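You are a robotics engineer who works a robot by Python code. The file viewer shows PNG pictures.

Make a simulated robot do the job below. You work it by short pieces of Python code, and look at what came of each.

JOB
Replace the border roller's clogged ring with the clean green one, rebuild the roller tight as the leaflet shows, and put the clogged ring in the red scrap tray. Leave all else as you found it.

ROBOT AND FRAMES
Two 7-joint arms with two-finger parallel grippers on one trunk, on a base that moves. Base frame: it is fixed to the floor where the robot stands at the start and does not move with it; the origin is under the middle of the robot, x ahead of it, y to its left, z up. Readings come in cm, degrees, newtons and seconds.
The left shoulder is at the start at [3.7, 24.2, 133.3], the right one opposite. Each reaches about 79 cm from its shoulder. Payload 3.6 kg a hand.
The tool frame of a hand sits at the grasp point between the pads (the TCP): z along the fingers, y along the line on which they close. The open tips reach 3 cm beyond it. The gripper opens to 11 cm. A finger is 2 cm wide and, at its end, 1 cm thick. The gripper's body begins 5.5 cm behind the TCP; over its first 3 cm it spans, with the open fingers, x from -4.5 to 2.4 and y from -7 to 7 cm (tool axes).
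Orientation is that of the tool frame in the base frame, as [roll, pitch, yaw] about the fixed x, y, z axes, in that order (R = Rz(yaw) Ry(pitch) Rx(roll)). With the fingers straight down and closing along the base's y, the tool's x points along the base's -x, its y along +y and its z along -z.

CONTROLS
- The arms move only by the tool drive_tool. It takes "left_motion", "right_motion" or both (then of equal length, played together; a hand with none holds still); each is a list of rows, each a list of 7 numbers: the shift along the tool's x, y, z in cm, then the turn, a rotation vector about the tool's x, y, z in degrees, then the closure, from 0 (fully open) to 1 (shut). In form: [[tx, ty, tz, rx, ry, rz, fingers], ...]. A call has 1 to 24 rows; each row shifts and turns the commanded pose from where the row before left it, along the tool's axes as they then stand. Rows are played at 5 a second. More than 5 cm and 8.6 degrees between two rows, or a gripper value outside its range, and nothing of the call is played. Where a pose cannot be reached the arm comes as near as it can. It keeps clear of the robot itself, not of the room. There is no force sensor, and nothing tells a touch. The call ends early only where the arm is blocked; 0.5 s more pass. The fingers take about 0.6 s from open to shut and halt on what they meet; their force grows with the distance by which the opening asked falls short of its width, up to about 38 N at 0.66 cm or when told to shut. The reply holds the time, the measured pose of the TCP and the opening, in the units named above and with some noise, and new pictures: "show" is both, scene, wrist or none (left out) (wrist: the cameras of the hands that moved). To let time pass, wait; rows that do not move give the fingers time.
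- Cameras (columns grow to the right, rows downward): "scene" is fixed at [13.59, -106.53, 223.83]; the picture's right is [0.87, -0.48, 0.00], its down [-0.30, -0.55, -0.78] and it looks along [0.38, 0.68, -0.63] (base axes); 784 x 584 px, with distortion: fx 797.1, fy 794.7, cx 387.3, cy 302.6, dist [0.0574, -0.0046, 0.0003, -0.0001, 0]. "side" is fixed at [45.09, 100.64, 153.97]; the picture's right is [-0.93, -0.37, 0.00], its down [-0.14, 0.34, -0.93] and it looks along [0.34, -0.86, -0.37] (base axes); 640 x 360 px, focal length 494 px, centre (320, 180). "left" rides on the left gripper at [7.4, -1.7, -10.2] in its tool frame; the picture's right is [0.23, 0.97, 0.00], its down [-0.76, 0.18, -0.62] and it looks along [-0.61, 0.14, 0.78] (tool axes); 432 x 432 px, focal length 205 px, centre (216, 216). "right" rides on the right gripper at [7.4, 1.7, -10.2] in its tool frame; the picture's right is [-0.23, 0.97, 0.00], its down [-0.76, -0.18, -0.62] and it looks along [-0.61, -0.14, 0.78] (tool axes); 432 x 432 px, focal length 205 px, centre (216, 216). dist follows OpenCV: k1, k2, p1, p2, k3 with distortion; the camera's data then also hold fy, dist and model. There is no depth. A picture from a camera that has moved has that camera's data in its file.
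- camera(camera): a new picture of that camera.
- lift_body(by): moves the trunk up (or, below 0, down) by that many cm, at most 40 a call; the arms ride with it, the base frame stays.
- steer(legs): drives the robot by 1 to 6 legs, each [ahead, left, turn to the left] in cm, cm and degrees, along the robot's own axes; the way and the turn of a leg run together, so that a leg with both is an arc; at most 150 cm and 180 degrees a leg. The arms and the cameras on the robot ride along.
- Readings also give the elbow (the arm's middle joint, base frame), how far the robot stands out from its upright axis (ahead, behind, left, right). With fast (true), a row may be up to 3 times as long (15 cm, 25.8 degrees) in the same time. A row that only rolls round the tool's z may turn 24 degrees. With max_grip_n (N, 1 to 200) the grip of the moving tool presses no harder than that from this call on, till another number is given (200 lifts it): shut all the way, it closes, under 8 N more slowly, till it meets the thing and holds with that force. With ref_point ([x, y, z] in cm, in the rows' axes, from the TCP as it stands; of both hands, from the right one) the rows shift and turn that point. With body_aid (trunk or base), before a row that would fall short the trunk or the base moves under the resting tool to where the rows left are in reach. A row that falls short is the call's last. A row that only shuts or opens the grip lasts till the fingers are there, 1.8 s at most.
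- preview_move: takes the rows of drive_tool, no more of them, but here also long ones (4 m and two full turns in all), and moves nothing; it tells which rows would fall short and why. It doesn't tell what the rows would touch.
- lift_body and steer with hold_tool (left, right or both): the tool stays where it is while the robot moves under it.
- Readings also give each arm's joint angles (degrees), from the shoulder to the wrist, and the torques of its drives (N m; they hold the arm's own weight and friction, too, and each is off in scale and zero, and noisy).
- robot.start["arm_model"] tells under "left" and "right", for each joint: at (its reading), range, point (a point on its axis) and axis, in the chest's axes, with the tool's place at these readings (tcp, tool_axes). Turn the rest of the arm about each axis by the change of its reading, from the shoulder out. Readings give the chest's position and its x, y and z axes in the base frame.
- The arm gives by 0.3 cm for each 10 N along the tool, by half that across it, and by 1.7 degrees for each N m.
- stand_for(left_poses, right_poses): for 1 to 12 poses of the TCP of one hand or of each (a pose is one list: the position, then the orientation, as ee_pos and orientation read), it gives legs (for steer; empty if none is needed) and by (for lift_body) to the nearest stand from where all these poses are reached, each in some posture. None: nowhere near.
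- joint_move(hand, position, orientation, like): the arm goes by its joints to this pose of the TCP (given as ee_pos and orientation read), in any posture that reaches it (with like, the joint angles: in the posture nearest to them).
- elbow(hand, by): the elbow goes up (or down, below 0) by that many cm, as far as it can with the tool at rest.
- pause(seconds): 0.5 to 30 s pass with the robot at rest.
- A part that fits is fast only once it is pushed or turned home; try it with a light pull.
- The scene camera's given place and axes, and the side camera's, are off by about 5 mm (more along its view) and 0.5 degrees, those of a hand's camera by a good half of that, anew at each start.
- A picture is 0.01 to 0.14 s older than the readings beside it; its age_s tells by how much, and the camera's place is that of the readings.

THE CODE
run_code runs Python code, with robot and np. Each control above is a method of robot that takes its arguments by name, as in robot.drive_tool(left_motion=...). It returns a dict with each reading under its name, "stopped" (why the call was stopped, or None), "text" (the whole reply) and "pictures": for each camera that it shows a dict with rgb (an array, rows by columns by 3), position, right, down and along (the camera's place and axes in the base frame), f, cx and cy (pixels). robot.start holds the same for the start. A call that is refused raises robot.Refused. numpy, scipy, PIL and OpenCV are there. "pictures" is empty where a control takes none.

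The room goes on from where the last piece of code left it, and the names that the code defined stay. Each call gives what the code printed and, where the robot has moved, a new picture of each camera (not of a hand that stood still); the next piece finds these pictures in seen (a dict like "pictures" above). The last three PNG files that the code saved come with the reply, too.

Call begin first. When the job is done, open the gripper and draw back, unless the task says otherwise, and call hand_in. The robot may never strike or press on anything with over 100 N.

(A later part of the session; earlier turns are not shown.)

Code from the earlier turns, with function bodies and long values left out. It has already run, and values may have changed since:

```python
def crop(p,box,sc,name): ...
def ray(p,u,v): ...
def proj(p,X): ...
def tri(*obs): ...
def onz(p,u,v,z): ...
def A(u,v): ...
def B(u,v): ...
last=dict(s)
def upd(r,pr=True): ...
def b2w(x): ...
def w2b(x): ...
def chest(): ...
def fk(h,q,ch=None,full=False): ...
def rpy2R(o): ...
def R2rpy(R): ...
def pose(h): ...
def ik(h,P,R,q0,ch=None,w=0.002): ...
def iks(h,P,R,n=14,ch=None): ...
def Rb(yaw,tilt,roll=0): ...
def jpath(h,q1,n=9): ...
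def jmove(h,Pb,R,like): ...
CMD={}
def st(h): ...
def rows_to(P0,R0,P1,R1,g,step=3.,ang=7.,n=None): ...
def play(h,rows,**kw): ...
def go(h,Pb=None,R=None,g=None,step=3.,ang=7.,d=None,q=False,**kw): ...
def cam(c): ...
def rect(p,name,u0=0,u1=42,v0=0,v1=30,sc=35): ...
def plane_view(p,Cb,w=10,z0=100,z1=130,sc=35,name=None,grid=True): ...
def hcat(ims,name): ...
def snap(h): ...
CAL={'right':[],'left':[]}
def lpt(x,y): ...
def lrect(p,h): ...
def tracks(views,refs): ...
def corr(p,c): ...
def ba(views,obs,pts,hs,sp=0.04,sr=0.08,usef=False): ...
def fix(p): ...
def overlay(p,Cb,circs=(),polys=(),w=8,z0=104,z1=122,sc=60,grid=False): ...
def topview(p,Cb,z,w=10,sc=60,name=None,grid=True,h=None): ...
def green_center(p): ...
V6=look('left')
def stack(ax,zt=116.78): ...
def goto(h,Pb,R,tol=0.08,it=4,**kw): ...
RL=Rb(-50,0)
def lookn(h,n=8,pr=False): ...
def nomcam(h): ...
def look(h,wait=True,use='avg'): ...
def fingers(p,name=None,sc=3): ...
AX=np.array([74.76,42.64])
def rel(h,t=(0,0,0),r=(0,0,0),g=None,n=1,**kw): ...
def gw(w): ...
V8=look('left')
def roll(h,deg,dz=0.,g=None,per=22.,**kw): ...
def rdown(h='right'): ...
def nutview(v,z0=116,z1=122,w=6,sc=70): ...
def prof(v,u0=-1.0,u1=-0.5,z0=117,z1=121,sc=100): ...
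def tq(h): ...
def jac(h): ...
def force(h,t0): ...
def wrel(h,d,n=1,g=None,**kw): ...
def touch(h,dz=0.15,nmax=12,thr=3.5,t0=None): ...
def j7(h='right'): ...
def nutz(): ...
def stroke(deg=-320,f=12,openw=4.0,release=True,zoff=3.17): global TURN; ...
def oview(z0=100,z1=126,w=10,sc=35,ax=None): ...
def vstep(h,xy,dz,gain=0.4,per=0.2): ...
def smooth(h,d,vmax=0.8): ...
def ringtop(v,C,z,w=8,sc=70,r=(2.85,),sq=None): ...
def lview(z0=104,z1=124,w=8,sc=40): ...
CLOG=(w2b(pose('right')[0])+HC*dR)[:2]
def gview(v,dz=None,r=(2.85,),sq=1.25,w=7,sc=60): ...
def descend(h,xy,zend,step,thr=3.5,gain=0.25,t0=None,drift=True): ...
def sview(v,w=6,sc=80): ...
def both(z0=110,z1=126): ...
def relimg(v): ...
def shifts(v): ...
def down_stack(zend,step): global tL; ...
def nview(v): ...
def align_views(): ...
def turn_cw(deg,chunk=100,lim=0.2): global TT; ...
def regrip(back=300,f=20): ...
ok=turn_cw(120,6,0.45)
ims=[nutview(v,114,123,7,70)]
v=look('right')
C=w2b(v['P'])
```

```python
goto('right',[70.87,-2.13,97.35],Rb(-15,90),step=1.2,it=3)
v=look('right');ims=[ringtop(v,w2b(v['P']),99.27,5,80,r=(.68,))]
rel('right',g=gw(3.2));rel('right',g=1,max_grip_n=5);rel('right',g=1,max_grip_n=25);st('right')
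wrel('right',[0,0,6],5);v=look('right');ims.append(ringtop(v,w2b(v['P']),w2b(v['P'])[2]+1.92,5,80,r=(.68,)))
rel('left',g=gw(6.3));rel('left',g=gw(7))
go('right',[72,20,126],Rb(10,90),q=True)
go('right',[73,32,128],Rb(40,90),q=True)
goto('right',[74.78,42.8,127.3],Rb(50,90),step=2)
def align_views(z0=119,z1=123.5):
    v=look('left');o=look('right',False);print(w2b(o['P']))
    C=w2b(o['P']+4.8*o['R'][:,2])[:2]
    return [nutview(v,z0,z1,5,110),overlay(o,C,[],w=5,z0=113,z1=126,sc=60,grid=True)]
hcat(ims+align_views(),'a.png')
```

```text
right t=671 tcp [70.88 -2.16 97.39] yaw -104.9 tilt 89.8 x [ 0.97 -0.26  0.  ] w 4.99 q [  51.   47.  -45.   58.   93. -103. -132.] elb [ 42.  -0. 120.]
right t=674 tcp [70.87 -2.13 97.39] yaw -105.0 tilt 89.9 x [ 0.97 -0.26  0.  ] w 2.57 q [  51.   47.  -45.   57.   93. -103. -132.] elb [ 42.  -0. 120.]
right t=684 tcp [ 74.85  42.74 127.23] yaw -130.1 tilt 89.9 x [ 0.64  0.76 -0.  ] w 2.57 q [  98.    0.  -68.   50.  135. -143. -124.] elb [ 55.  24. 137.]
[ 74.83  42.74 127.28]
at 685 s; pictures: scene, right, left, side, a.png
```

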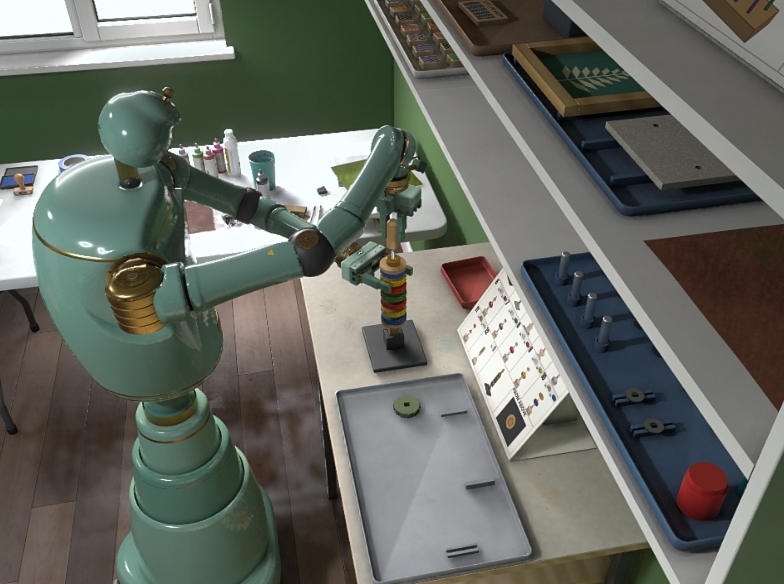

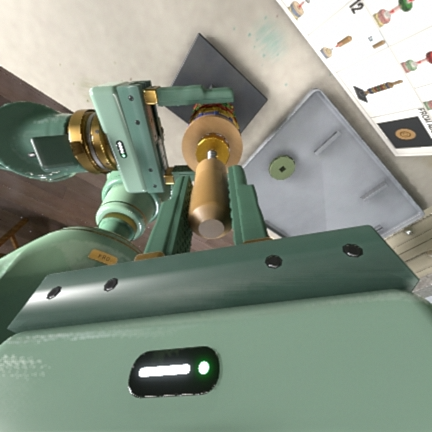

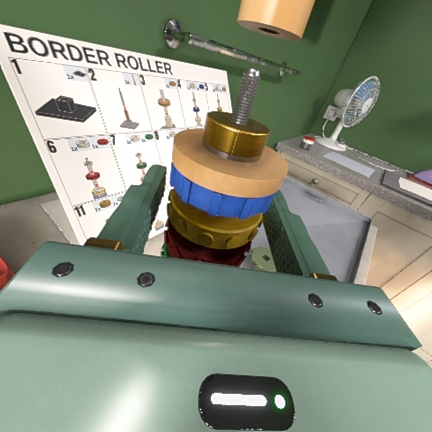

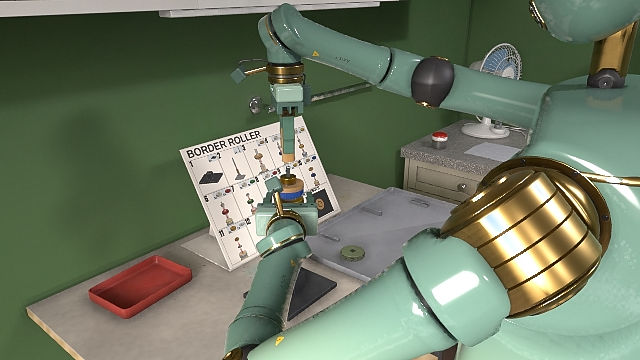

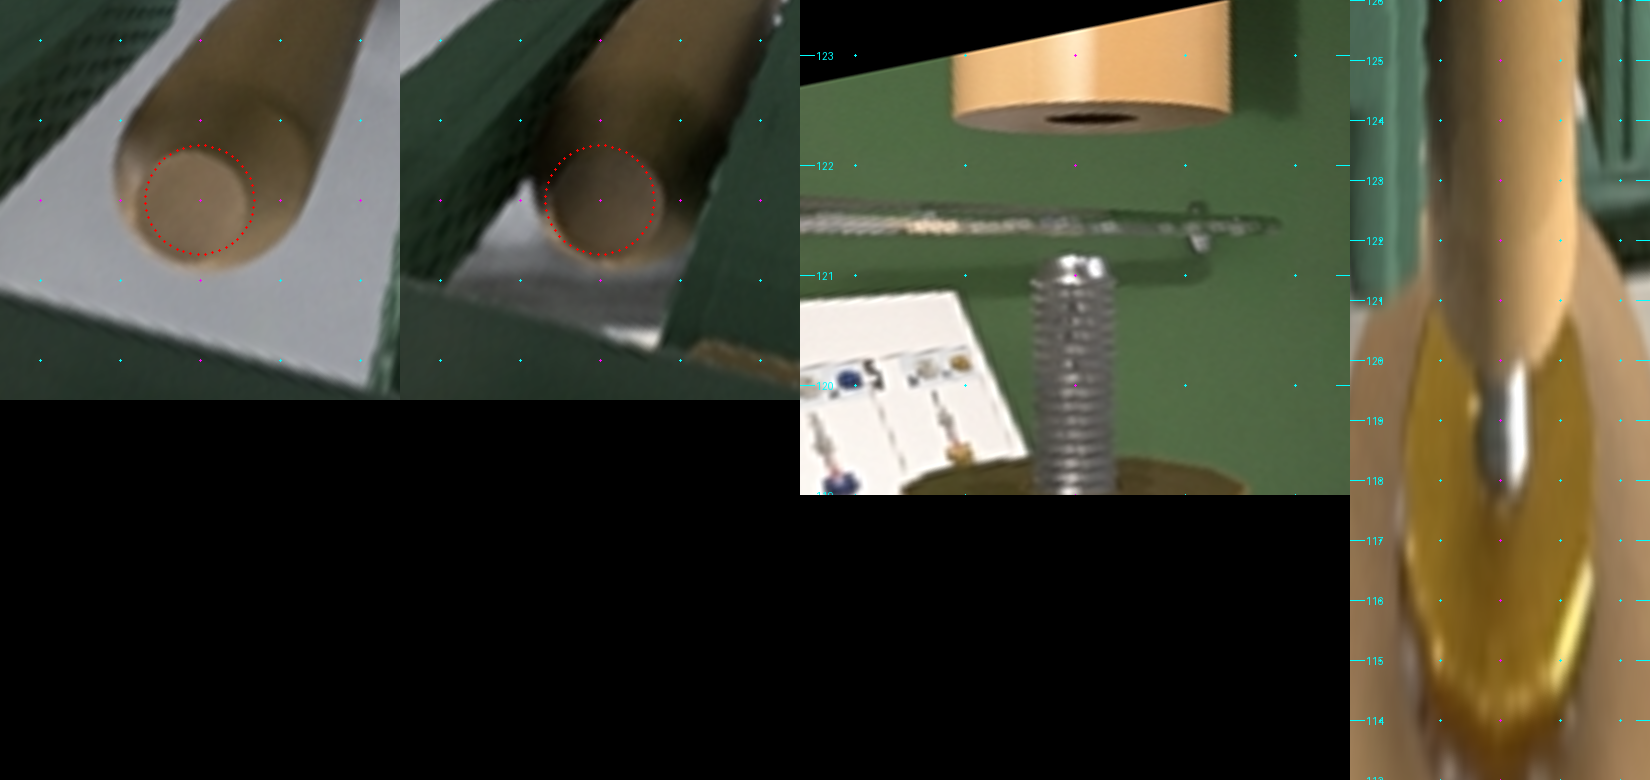

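```python
wrel('right',[0.1,0.12,-0.95],5)
hcat(align_views(),'a.png')
```

```text
[ 74.92  42.81 126.29]
at 686 s; pictures: scene, right, left, side, a.png
```

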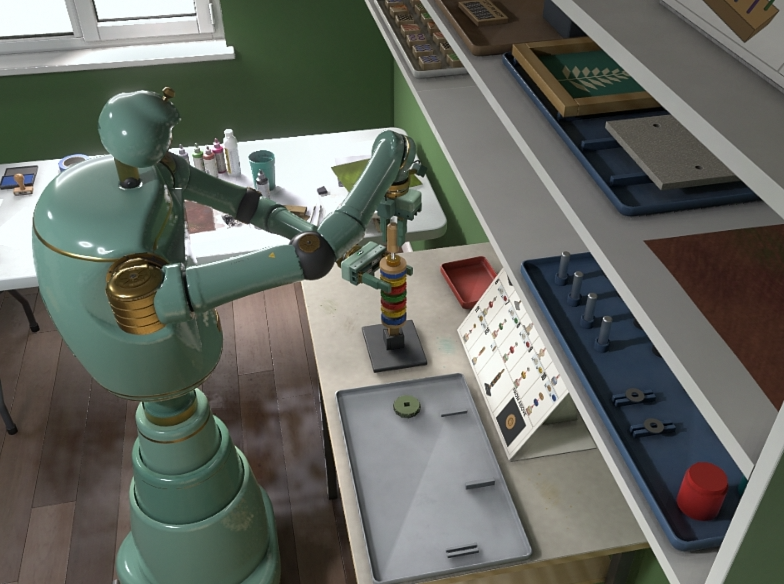

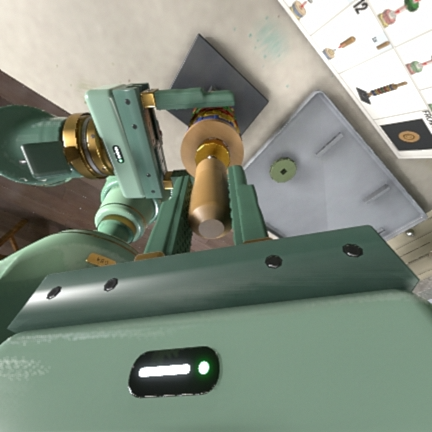

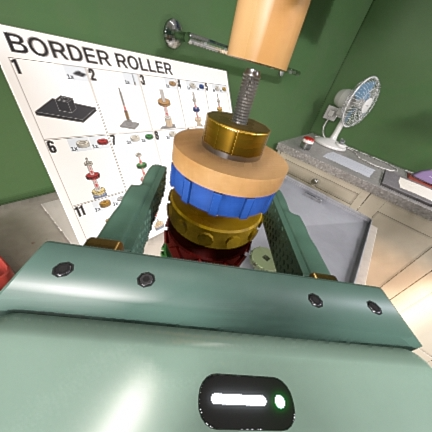

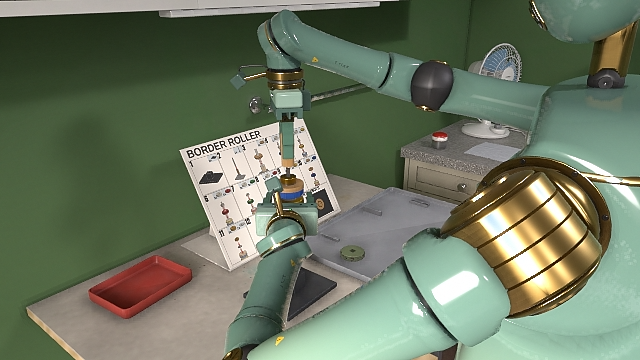

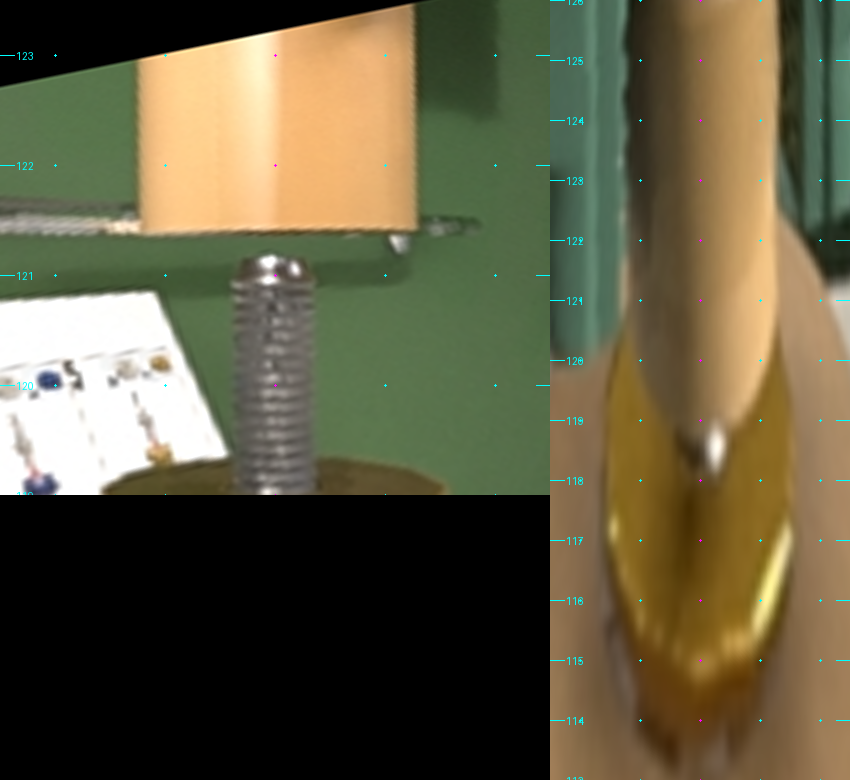

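```python
t0=tq('right');rel('right',g=1,max_grip_n=38)
for i in range(18):
    wrel('right',[0,0,-0.14]);F=force('right',t0);print(w2b(pose('right')[0]),F)
    if F[2]<-4:break
v=look('left');nutview(v,116,123,6,110).save('a.png')
```

```text
[ 74.92  42.77 126.22] [ 0.07  0.28 -0.49]
[ 75.08  42.77 126.08] [ 1.65  1.22 -0.53]
[ 74.87  42.82 125.92] [-0.14  0.13 -1.05]
[ 74.89  42.9  125.78] [ 0.15  0.32 -0.48]
[ 74.91  42.77 125.74] [0.98 0.89 0.85]
[ 74.98  42.89 125.3 ] [ 0.33  0.48 -0.1 ]
[ 74.94  42.84 125.28] [ 1.75  1.33 -0.03]
[ 74.92  42.83 125.26] [ 0.24  0.42 -0.24]
[ 74.89  42.85 124.98] [ 1.39  0.84 -0.66]
[ 74.91  42.76 125.  ] [ 0.05  0.24 -0.47]
[ 75.12  42.94 124.74] [ 1.36  1.45 -0.01]
[ 74.98  42.85 124.7 ] [-0.31  0.16  0.59]
[ 75.02  42.82 124.55] [ 0.07  0.42 -0.19]
[ 74.92  42.76 124.6 ] [-0.24 -0.09  0.64]
[ 74.86  42.68 124.33] [-0.09  0.18  0.12]
[ 74.94  42.88 124.24] [-0.76  0.55 -0.92]
[ 74.91  42.88 124.24] [-1.31  1.38 -4.68]
at 696 s; pictures: scene, right, side, a.png
```

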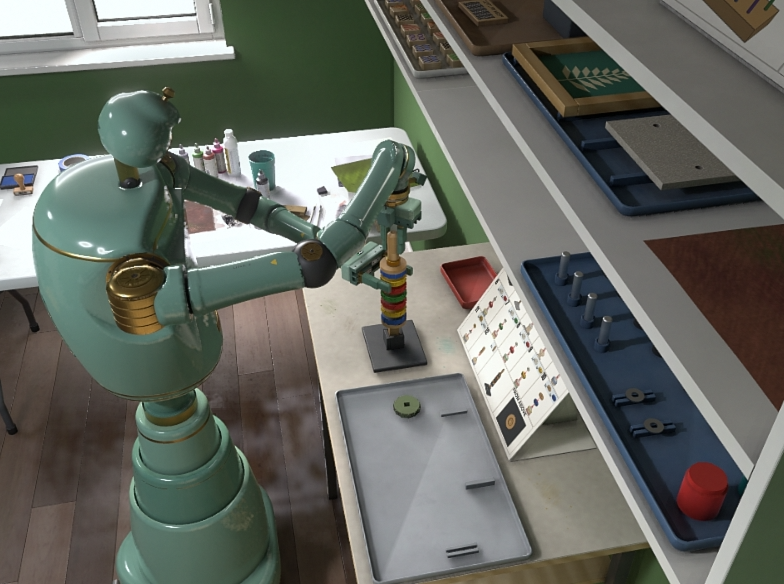

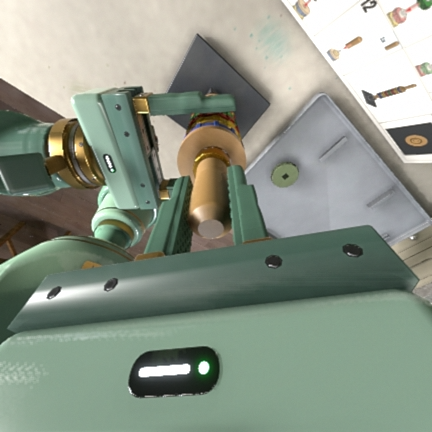

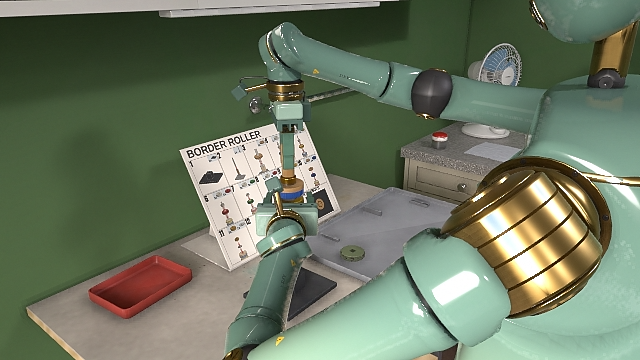

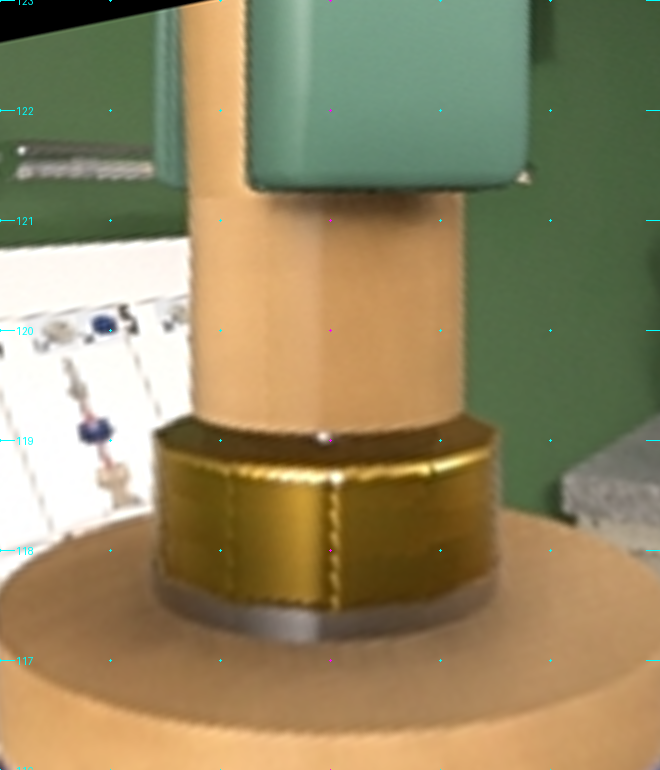

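```python
rel('left',g=gw(6.4));rel('left',g=1,max_grip_n=6);rel('left',g=1,max_grip_n=25)
v=look('left');print(prof(v));ims=[nutview(v,117,122,4,100)];dn=0
for i in range(6):
    wrel('right',[0,0,-0.12]);dn+=.12;F=force('right',t0);print(w2b(pose('right')[0]),F)
    if F[2]<-19:break
v=look('left');print(prof(v));ims.append(nutview(v,117,122,4,100))
wrel('right',[0,0,dn],2);print('back',force('right',t0))
for i in range(6):
    wrel('right',[0,0,0.08]);F=force('right',t0);print(w2b(pose('right')[0]),F)
    if F[2]>4.5:break
v=look('left');print(prof(v));ims.append(nutview(v,117,122,4,100));hcat(ims,'a.png')
```

```text
[(116.78, 27), (116.45, 21), (116.34, 18), (115.17, 6), (114.91, 4)]
[ 74.78  42.85 124.16] [ 0.79  1.34 -5.93]
[ 74.79  42.84 124.16] [  2.55   2.08 -10.46]
[ 74.76  42.86 124.16] [  1.32   1.59 -15.2 ]
[ 74.74  42.87 124.16] [ -0.14   1.66 -17.83]
[ 74.74  42.88 124.15] [  2.53   2.3  -22.74]
[(116.77, 28), (116.45, 22), (116.34, 17), (115.16, 6), (114.91, 5)]
back [ 1.25  1.2  -4.4 ]
[ 75.    42.96 124.36] [ 3.38  1.36 -4.53]
[ 74.83  42.81 124.17] [-0.57  0.71 -1.85]
[ 74.88  42.79 124.17] [3.12 2.33 1.75]
[ 74.86  42.81 124.17] [1.12 2.01 5.58]
[(116.77, 27), (116.45, 21), (116.34, 17), (115.16, 6), (114.9, 5)]
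at 705 s; pictures: scene, left, side, a.png
```

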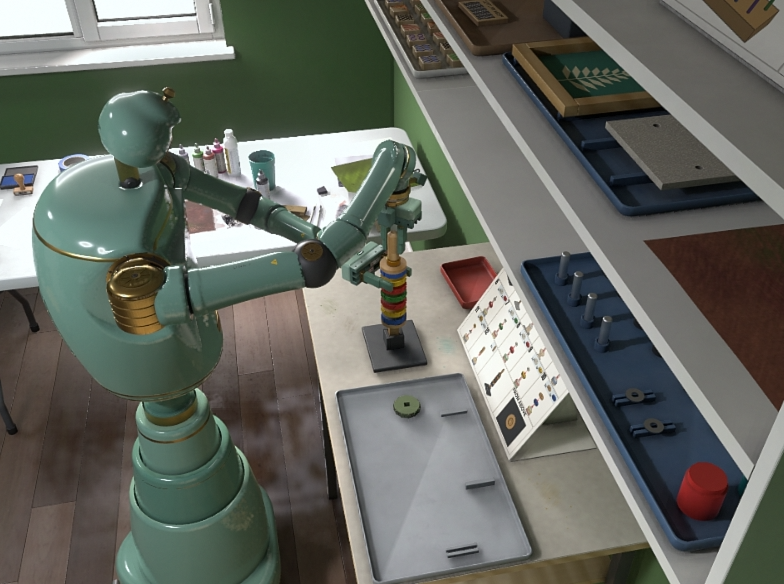

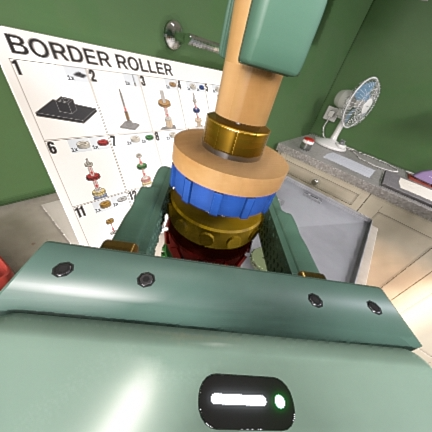

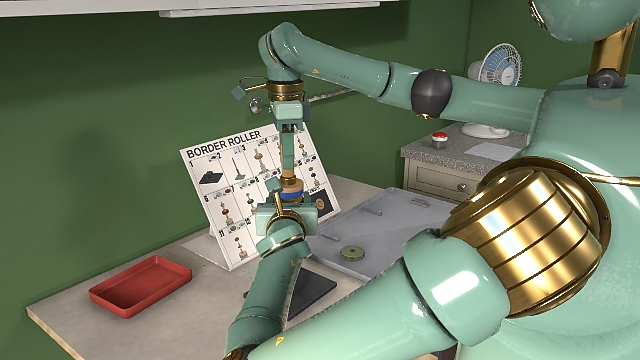

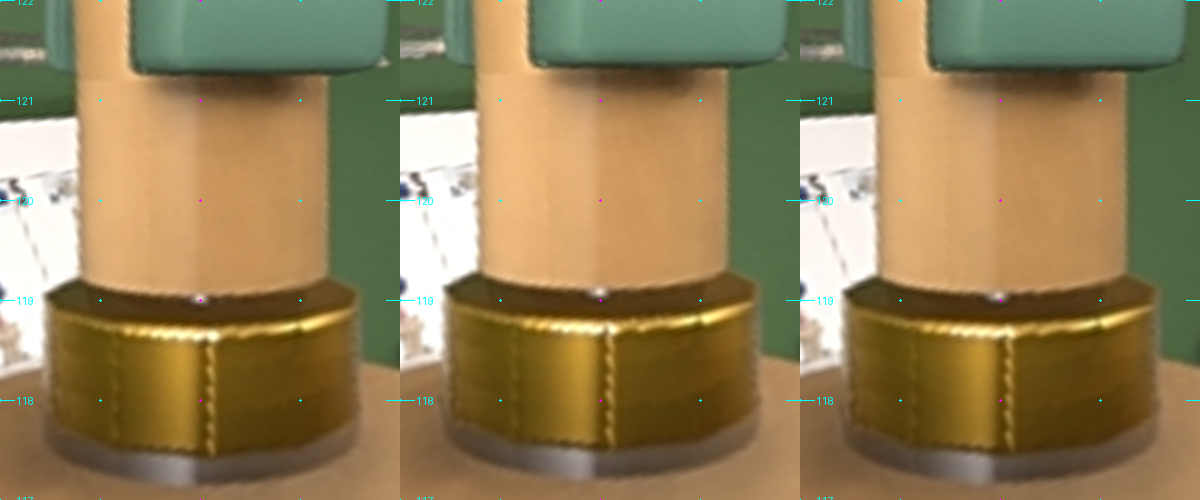

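```python
wrel('right',[0,0,-0.45],3);print(force('right',t0));wrel('right',[0,0,0.28],2);print(force('right',t0))
rel('right',g=gw(3.2));rel('right',g=gw(5));wrel('right',[0,0,6.3],5)
go('right',[71,28,130],Rb(20,90),q=True)
rel('left',g=gw(6.4));rel('left',g=0)
goto('left',[74.3,43.28,111.5],RL,step=1);v=look('left')
print(prof(V8));print(prof(v))
hcat([nutview(V8,108,122,8,60),nutview(v,108,122,8,60)],'a.png')
go('left',[68,51,106],RL,step=2);v=look('left')
hcat([overlay(x,AX,stack(AX),z0=92,z1=116,sc=40,grid=False) for x in(V6,v)],'b.png')
go('left',[68,58,114],Rb(-30,20))
```

```text
[ 2.26  2.24 -6.3 ]
[ 1.83  1.5  -0.94]
left t=715 tcp [ 74.26  43.18 111.56] yaw -49.9 tilt 0.0 x [ 0. -0.  1.] w 10.99 q [  43.   25.  -61.   93.   -7.   -8. -124.] elb [ 44.  80. 111.]
[(120.81, 30), (119.42, 39), (119.36, 12), (119.19, 14), (119.11, 16), (117.95, 8), (117.66, 9), (117.36, 18)]
[(120.8, 37), (120.76, 36), (119.44, 51), (119.37, 14), (119.2, 22), (119.11, 18), (118.01, 11), (117.95, 22), (117.64, 5), (117.36, 18)]
left t=717 tcp [ 68.09  51.08 105.94] yaw -50.2 tilt 0.2 x [ 0. -0.  1.] w 10.99 q [  25.   36.  -52.  102.  -15.    3. -127.] elb [ 35.  86. 109.]
left t=719 tcp [ 67.56  58.23 113.97] yaw -29.9 tilt 19.9 x [ 0.3  -0.17  0.94] w 10.99 q [  40.   51.  -58.  129.   23.  -53. -112.] elb [ 38.  93. 117.]
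at 719 s; pictures: scene, right, left, side, a.png, b.png
```

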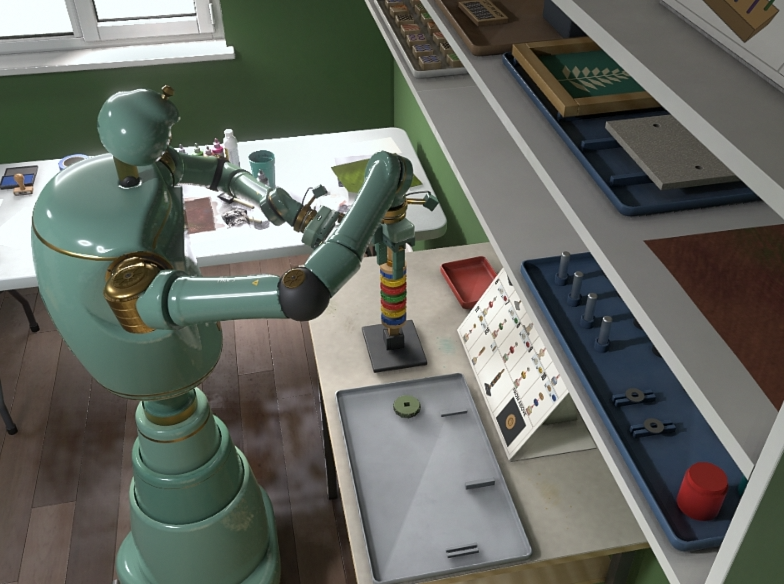

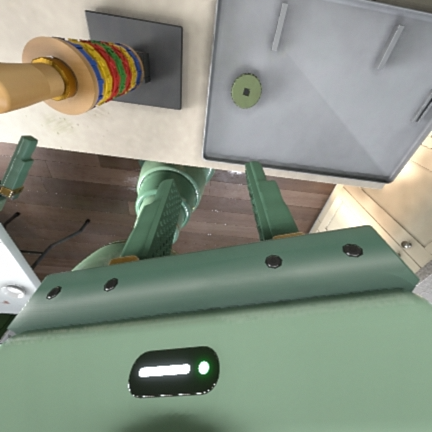

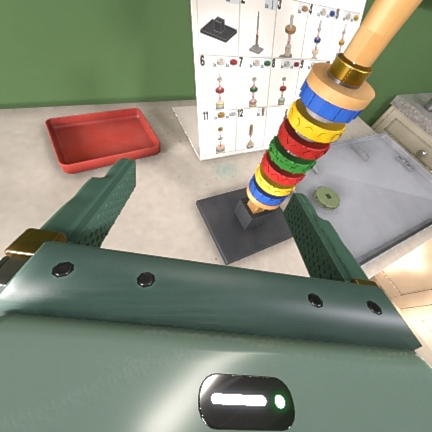

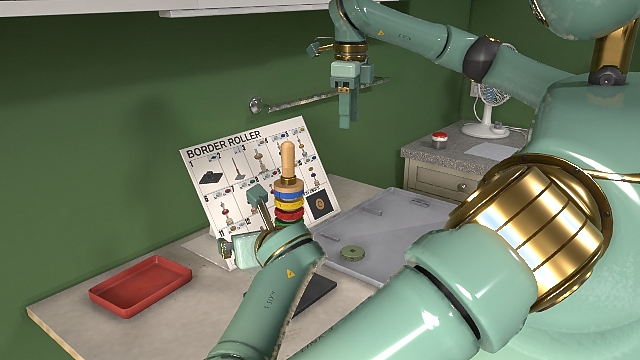

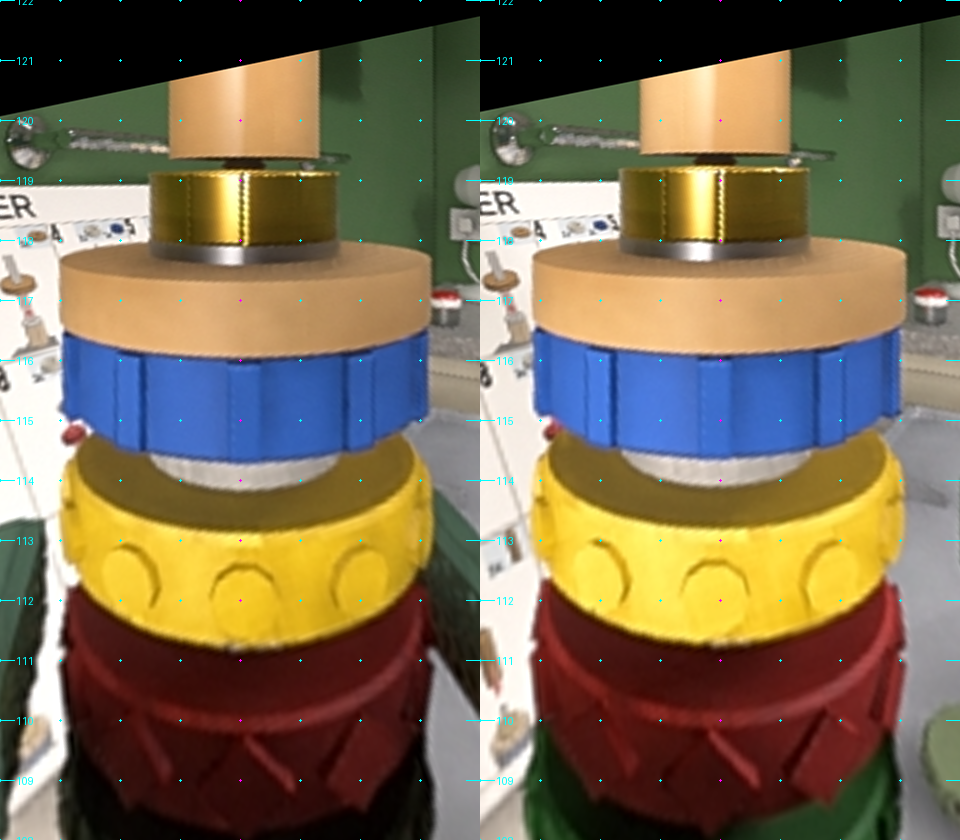

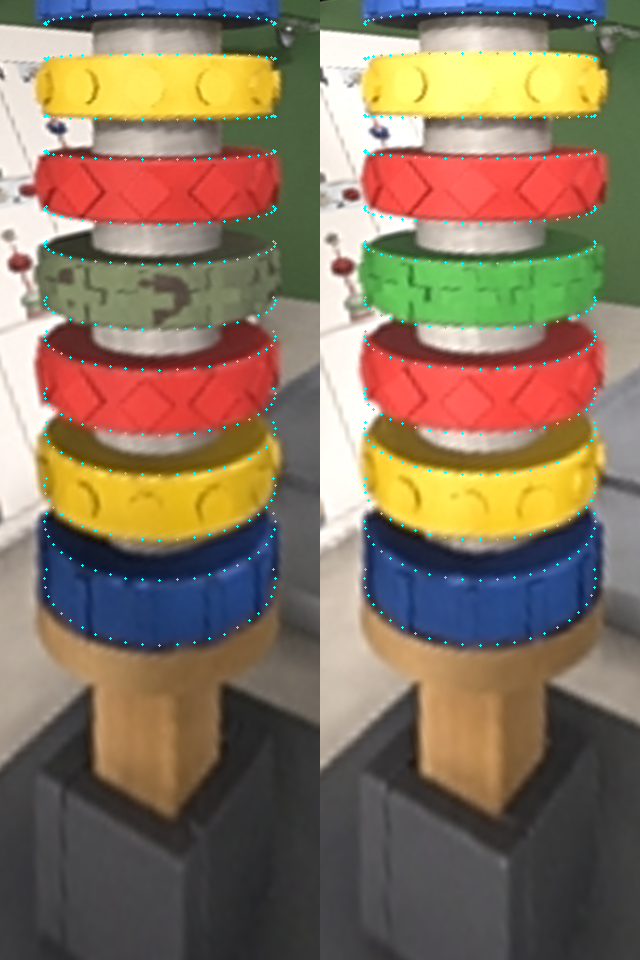

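```python
va=look('left');vb=fix(CAL['left'][4]);vc=fix(CAL['left'][1])
for o in [((va,46,118),(vc,112,219)),((va,140,108),(vc,206,176),(vb,188,147)),((va,159,147),(vc,238,225),(vb,223,193)),((va,65,167),(vb,141,248))]:
    X,e=tri(*o);print(w2b(X),e)
hcat([topview(x,[100,62],94.6,26,25) for x in(va,vb)],'a.png')
go('right',[60,2,128],Rb(0,70),g=0)
c0,C0=chest()
for dz,dn in((-12,1.5),(-18,3)):
  ch=(c0+b2w([dn,0,dz]),C0)
  for P,R in [([72,22.8,95.4],Rb(-35,45)),([60,40,106],Rb(-35,45)),([62,60,106],Rb(-15,45)),([98.5,62,95.4],Rb(-5,45)),([98.5,62,103],Rb(-5,45))]:
    q,e=ik('left',b2w(P),R,last['left_joint angles'],ch);print(dz,P,q.round(0),round(e,2),w2b(fk('left',q,ch,True)[2][3]).round(0))
```

```text
[103.97  70.34  96.17] [0.19, 0.19]
[106.85  53.57  95.12] [0.11, 0.08, 0.07]
[95.96 52.6  93.5 ] [0.15, 0.11, 0.19]
[94.57 69.73 93.45] [0.04, 0.04]
right t=722 tcp [ 60.05   1.96 128.  ] yaw -0.1 tilt 70.4 x [0.94 0.   0.34] w 10.99 q [  90.   84.  -63.  114.  129. -117. -112.] elb [ 30. -10. 135.]
-12 [72, 22.8, 95.4] [  57.  -19.  -67.   62.   37.  -75. -121.] 0.0 [ 49.  57. 106.]
-12 [60, 40, 106] [  70.   15.  -75.  126.   71. -111.  -81.] 0.0 [ 54.  75. 110.]
-12 [62, 60, 106] [  66.   49.  -67.  143.   73. -109.  -77.] 0.0 [ 46.  91. 112.]
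-12 [98.5, 62, 95.4] [  77.   -2.  -47.   11.   50.  -42. -160.] 1.26 [ 56.  66. 115.]
-12 [98.5, 62, 103] [  83.   -2.  -41.   12.   48.  -52. -159.] 0.2 [ 56.  66. 119.]
-18 [72, 22.8, 95.4] [  60.  -19.  -64.   70.   44.  -87. -116.] 0.0 [ 52.  57. 101.]
-18 [60, 40, 106] [  90.   15.  -80.  128.   84. -106.  -71.] 0.0 [ 58.  75. 115.]
-18 [62, 60, 106] [  89.   50.  -75.  143.   89. -107.  -71.] 1.07 [ 49.  92. 115.]
-18 [98.5, 62, 95.4] [  75.    6.  -48.   33.   51.  -60. -146.] 0.01 [ 57.  70. 108.]
-18 [98.5, 62, 103] [  81.    6.  -46.   37.   55.  -71. -143.] 0.01 [ 58.  71. 111.]
at 722 s; pictures: scene, right, side, a.png
```

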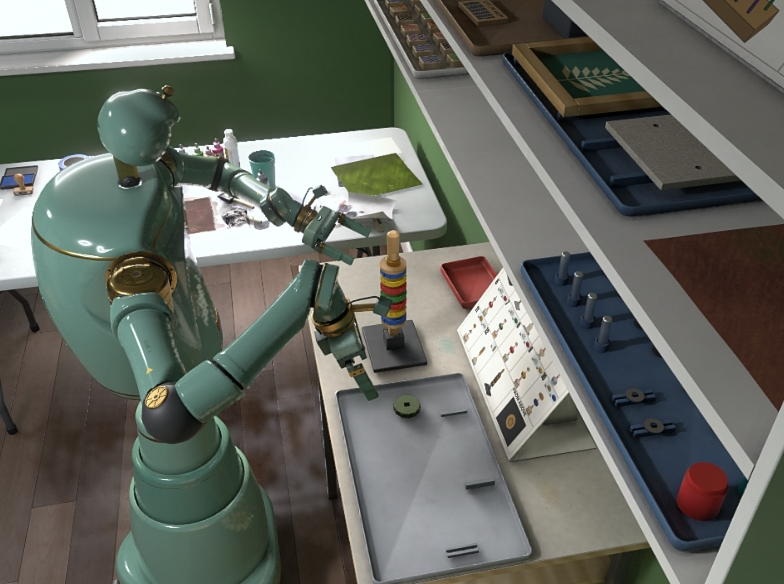

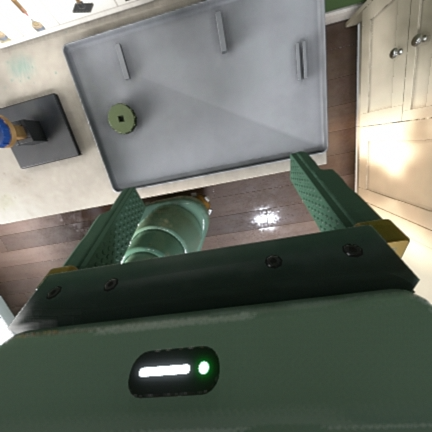

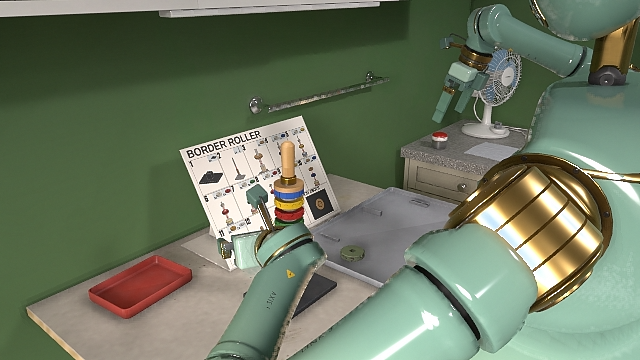

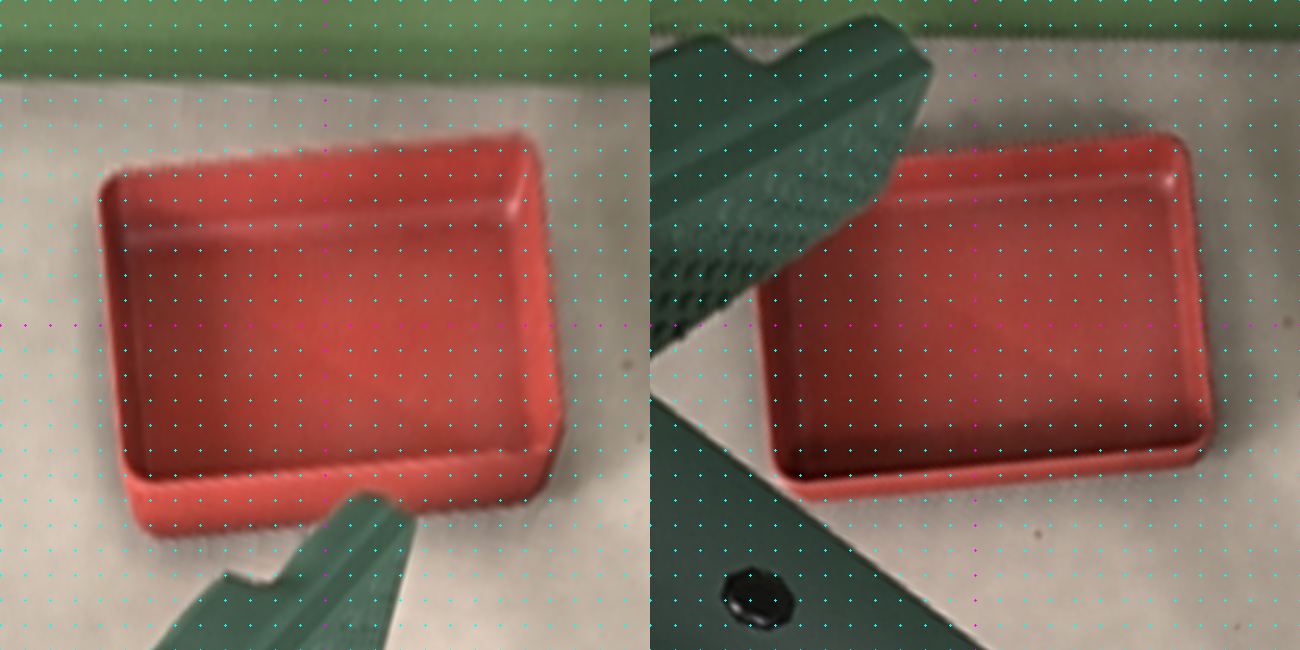

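```python
RC=Rb(-15,45);dC=np.array([np.cos(np.radians(-15)),np.sin(np.radians(-15)),0])
go('left',[62,59,109],Rb(-22,35),q=True,g=gw(8))
go('left',[61.5,52,107],RC)
r=upd(robot.steer(legs=[[0,-18,0]]));CMD.clear();st('left');st('right');print(w2b(last['chest position']))
```

```text
left t=724 tcp [ 61.96  52.36 106.94] yaw -14.5 tilt 44.9 x [ 0.68 -0.19  0.71] w 8.0 q [  38.   28.  -62.  128.   44. -108.  -89.] elb [ 42.  82. 111.]
left t=726 tcp [ 62.06  33.85 106.89] yaw -14.8 tilt 44.7 x [ 0.68 -0.18  0.71] w 8.0 q [  38.   28.  -62.  128.   44. -108.  -89.] elb [ 42.  64. 111.]
right t=726 tcp [ 60.1  -16.44 128.14] yaw -0.4 tilt 70.3 x [ 0.94 -0.    0.34] w 10.99 q [  90.   84.  -63.  114.  129. -117. -112.] elb [ 30. -28. 135.]
[ 21.93  27.08 133.61]
at 726 s; pictures: scene, right, left, side
```

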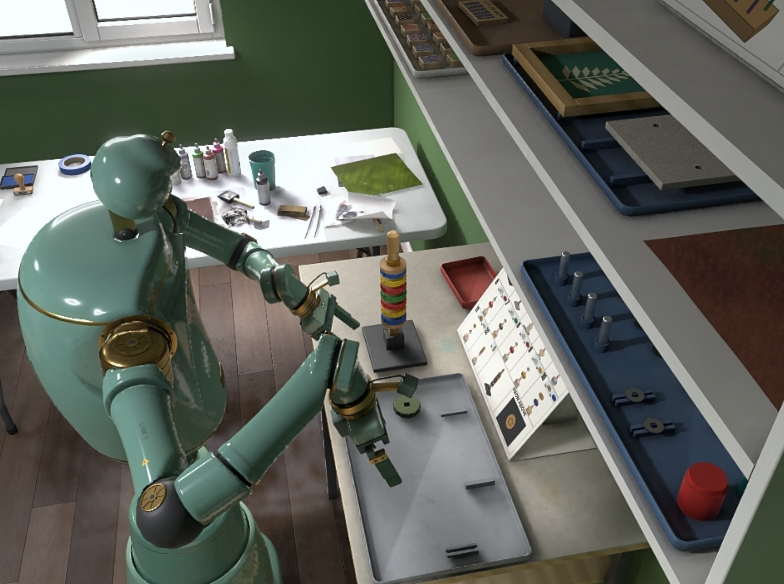

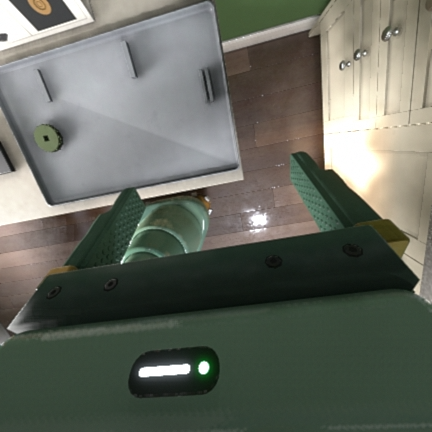

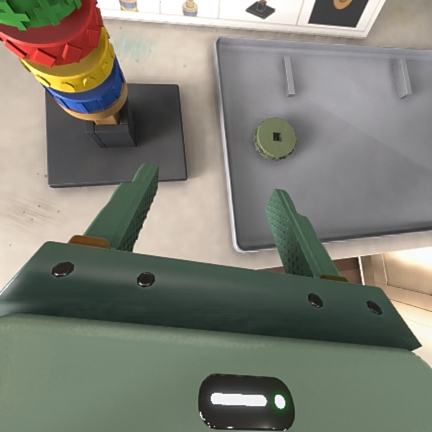

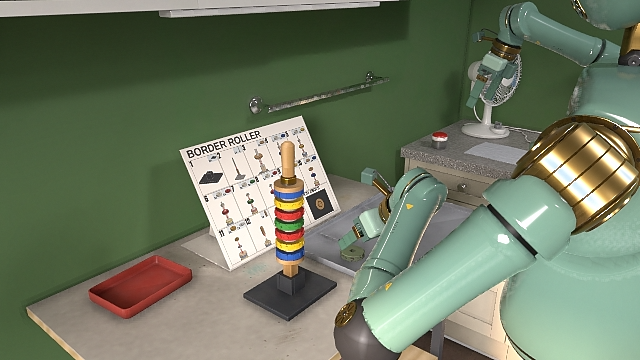

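```python
HL=1.3
go('left',[64,24.5,104],RC,q=True)
goto('left',np.r_[CLOG,97.6]-HL*dC,RC,step=2)
v=look('left');C=w2b(v['P'])+HL*dC;print(C);ringtop(v,C,93.83,sq=1.25).save('a.png')
```

```text
left t=730 tcp [71.83 22.46 97.6 ] yaw -15.1 tilt 44.8 x [ 0.68 -0.18  0.71] w 8.0 q [ 48.   7. -74.  84.  29. -79. -96.] elb [ 47.  52. 112.]
[73.   22.15 97.57]
at 731 s; pictures: scene, left, side, a.png
```

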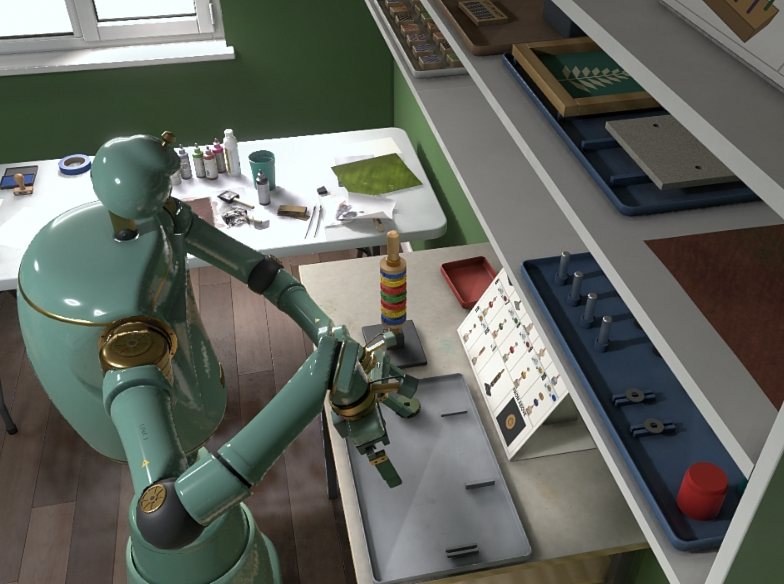

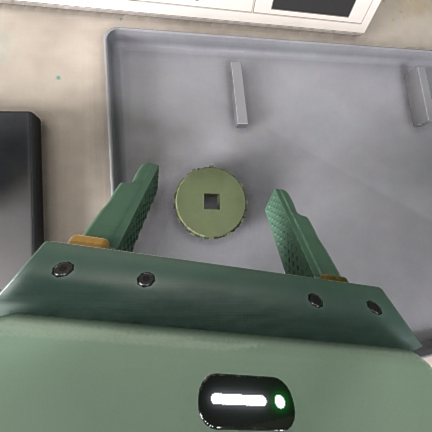

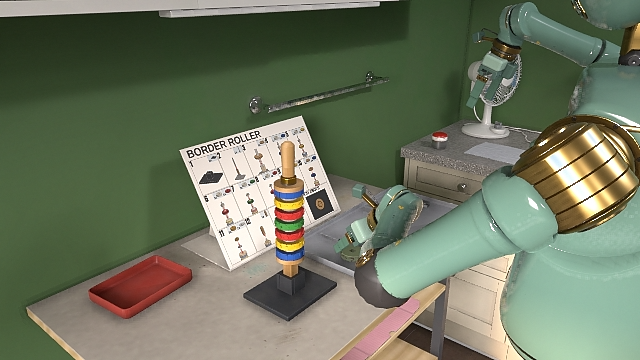

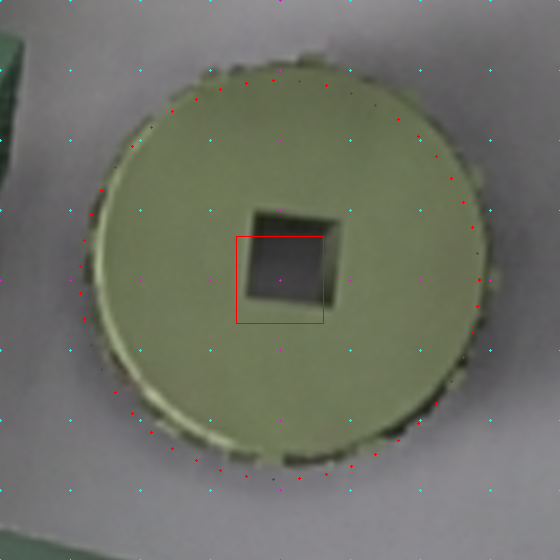

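```python
t0=tq('left');wrel('left',[0.29,-0.19,95.47-97.58],6);st('left');print(force('left',t0))
rel('left',g=gw(6.5));rel('left',g=1,max_grip_n=6);rel('left',g=1,max_grip_n=22);st('left')
v=look('left');DZC=w2b(v['P'])[2]-93.83;ims=[ringtop(v,w2b(v['P'])+HL*dC,93.83)]
wrel('left',[0,0,6],5)
go('left',[64,25,105],RC,q=True);go('left',[61,34,107],RC)
v=look('left');ims.append(ringtop(v,w2b(v['P'])+HL*dC,w2b(v['P'])[2]-DZC));hcat(ims,'a.png')
```

```text
left t=733 tcp [72.08 22.15 95.36] yaw -15.1 tilt 44.7 x [ 0.68 -0.18  0.71] w 8.0 q [ 47.   6. -75.  79.  26. -74. -96.] elb [ 46.  51. 112.]
[ 0.62 -1.26 -0.17]
left t=735 tcp [72.08 22.18 95.38] yaw -15.1 tilt 44.7 x [ 0.68 -0.18  0.71] w 5.85 q [ 47.   6. -75.  79.  26. -75. -96.] elb [ 46.  52. 112.]
left t=739 tcp [ 60.77  34.25 107.21] yaw -15.1 tilt 45.2 x [ 0.69 -0.18  0.7 ] w 5.85 q [  37.   29.  -62.  131.   45. -111.  -88.] elb [ 41.  64. 111.]
at 740 s; pictures: scene, left, side, a.png
```

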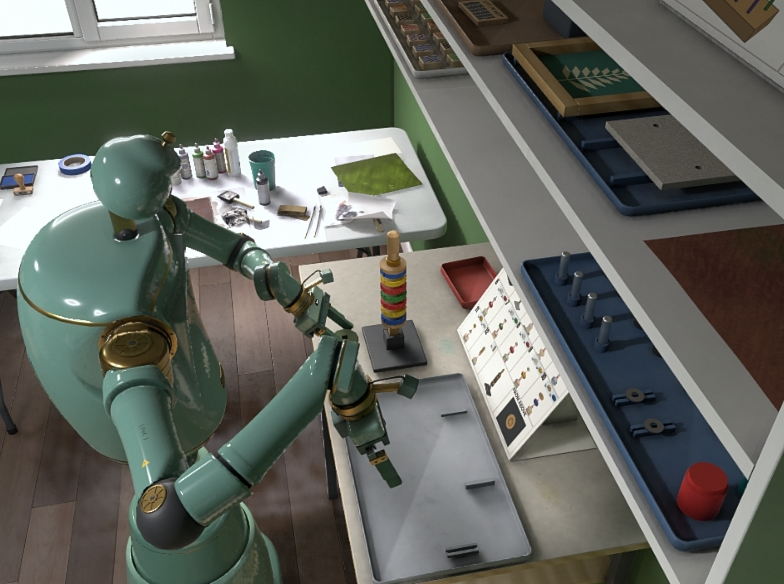

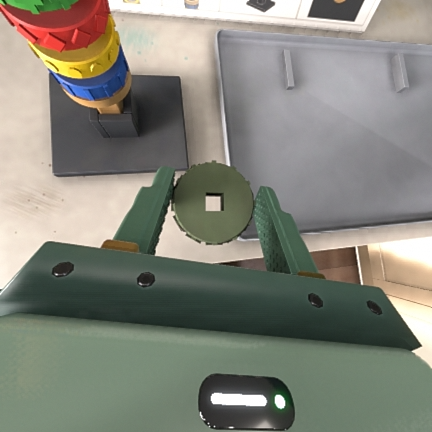

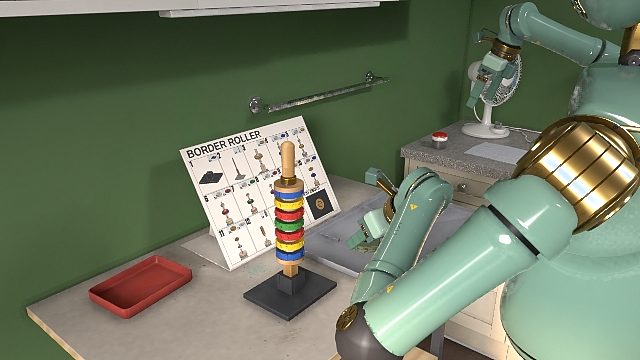

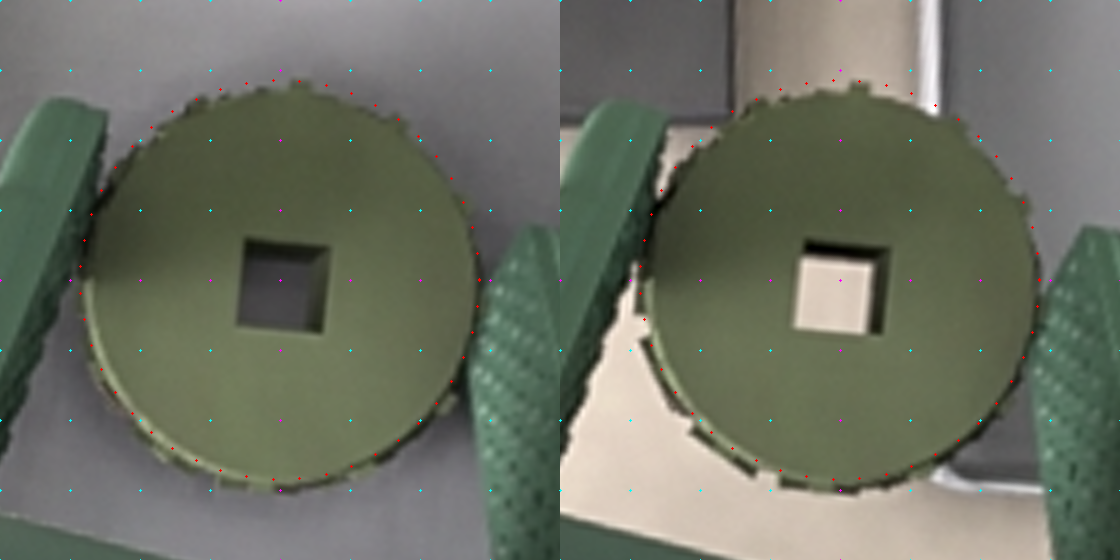

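```python
r=upd(robot.steer(legs=[[0,18,0]]));CMD.clear();st('left')
RT=Rb(0,45);dT=np.array([1.,0,0])
go('left',[65,62,107],Rb(-8,45),q=True)
go('left',[84,63,107],RT)
r=upd(robot.lift_body(by=-19,hold_tool='left'));CMD.clear();st('left');st('right');print(w2b(last['chest position']),r['stopped'])
P0,R0_=pose('left')
rows=rows_to(P0,R0_,b2w([98.8,61.8,103]),RT,1,5)+rows_to(b2w([98.8,61.8,103]),RT,b2w([98.8,61.8,95.2]),RT,1,5)
print(robot.preview_move(left_motion=rows)['text']);print(ik('left',b2w([98.8,61.8,95.2]),RT,last['left_joint angles']))
```

```text
left t=742 tcp [ 60.75  52.83 107.33] yaw -15.1 tilt 45.2 x [ 0.69 -0.18  0.7 ] w 5.85 q [  37.   29.  -62.  131.   45. -111.  -88.] elb [ 41.  83. 111.]
left t=745 tcp [ 83.79  63.16 107.29] yaw -0.0 tilt 44.6 x [ 0.7  -0.    0.71] w 5.85 q [  56.   26.  -56.   84.   46.  -80. -109.] elb [ 48.  81. 118.]
left t=748 tcp [ 83.82  63.1  107.23] yaw -0.0 tilt 44.7 x [ 0.7  -0.    0.71] w 5.85 q [  77.   27.  -44.  102.   75. -120.  -94.] elb [ 56.  82. 104.]
right t=748 tcp [ 60.1    2.16 109.04] yaw -0.4 tilt 70.3 x [ 0.94 -0.    0.34] w 10.99 q [  63.   96.  -29.  123.  132. -111. -114.] elb [ 29. -10. 117.]
[ 26.94  45.65 114.58] None
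every row is in reach
(array([  82.54,   10.9 ,  -55.99,   47.24,   52.12,  -69.48, -127.69]), np.float64(0.002695359764904008))
at 748 s; pictures: scene, right, left, side
```

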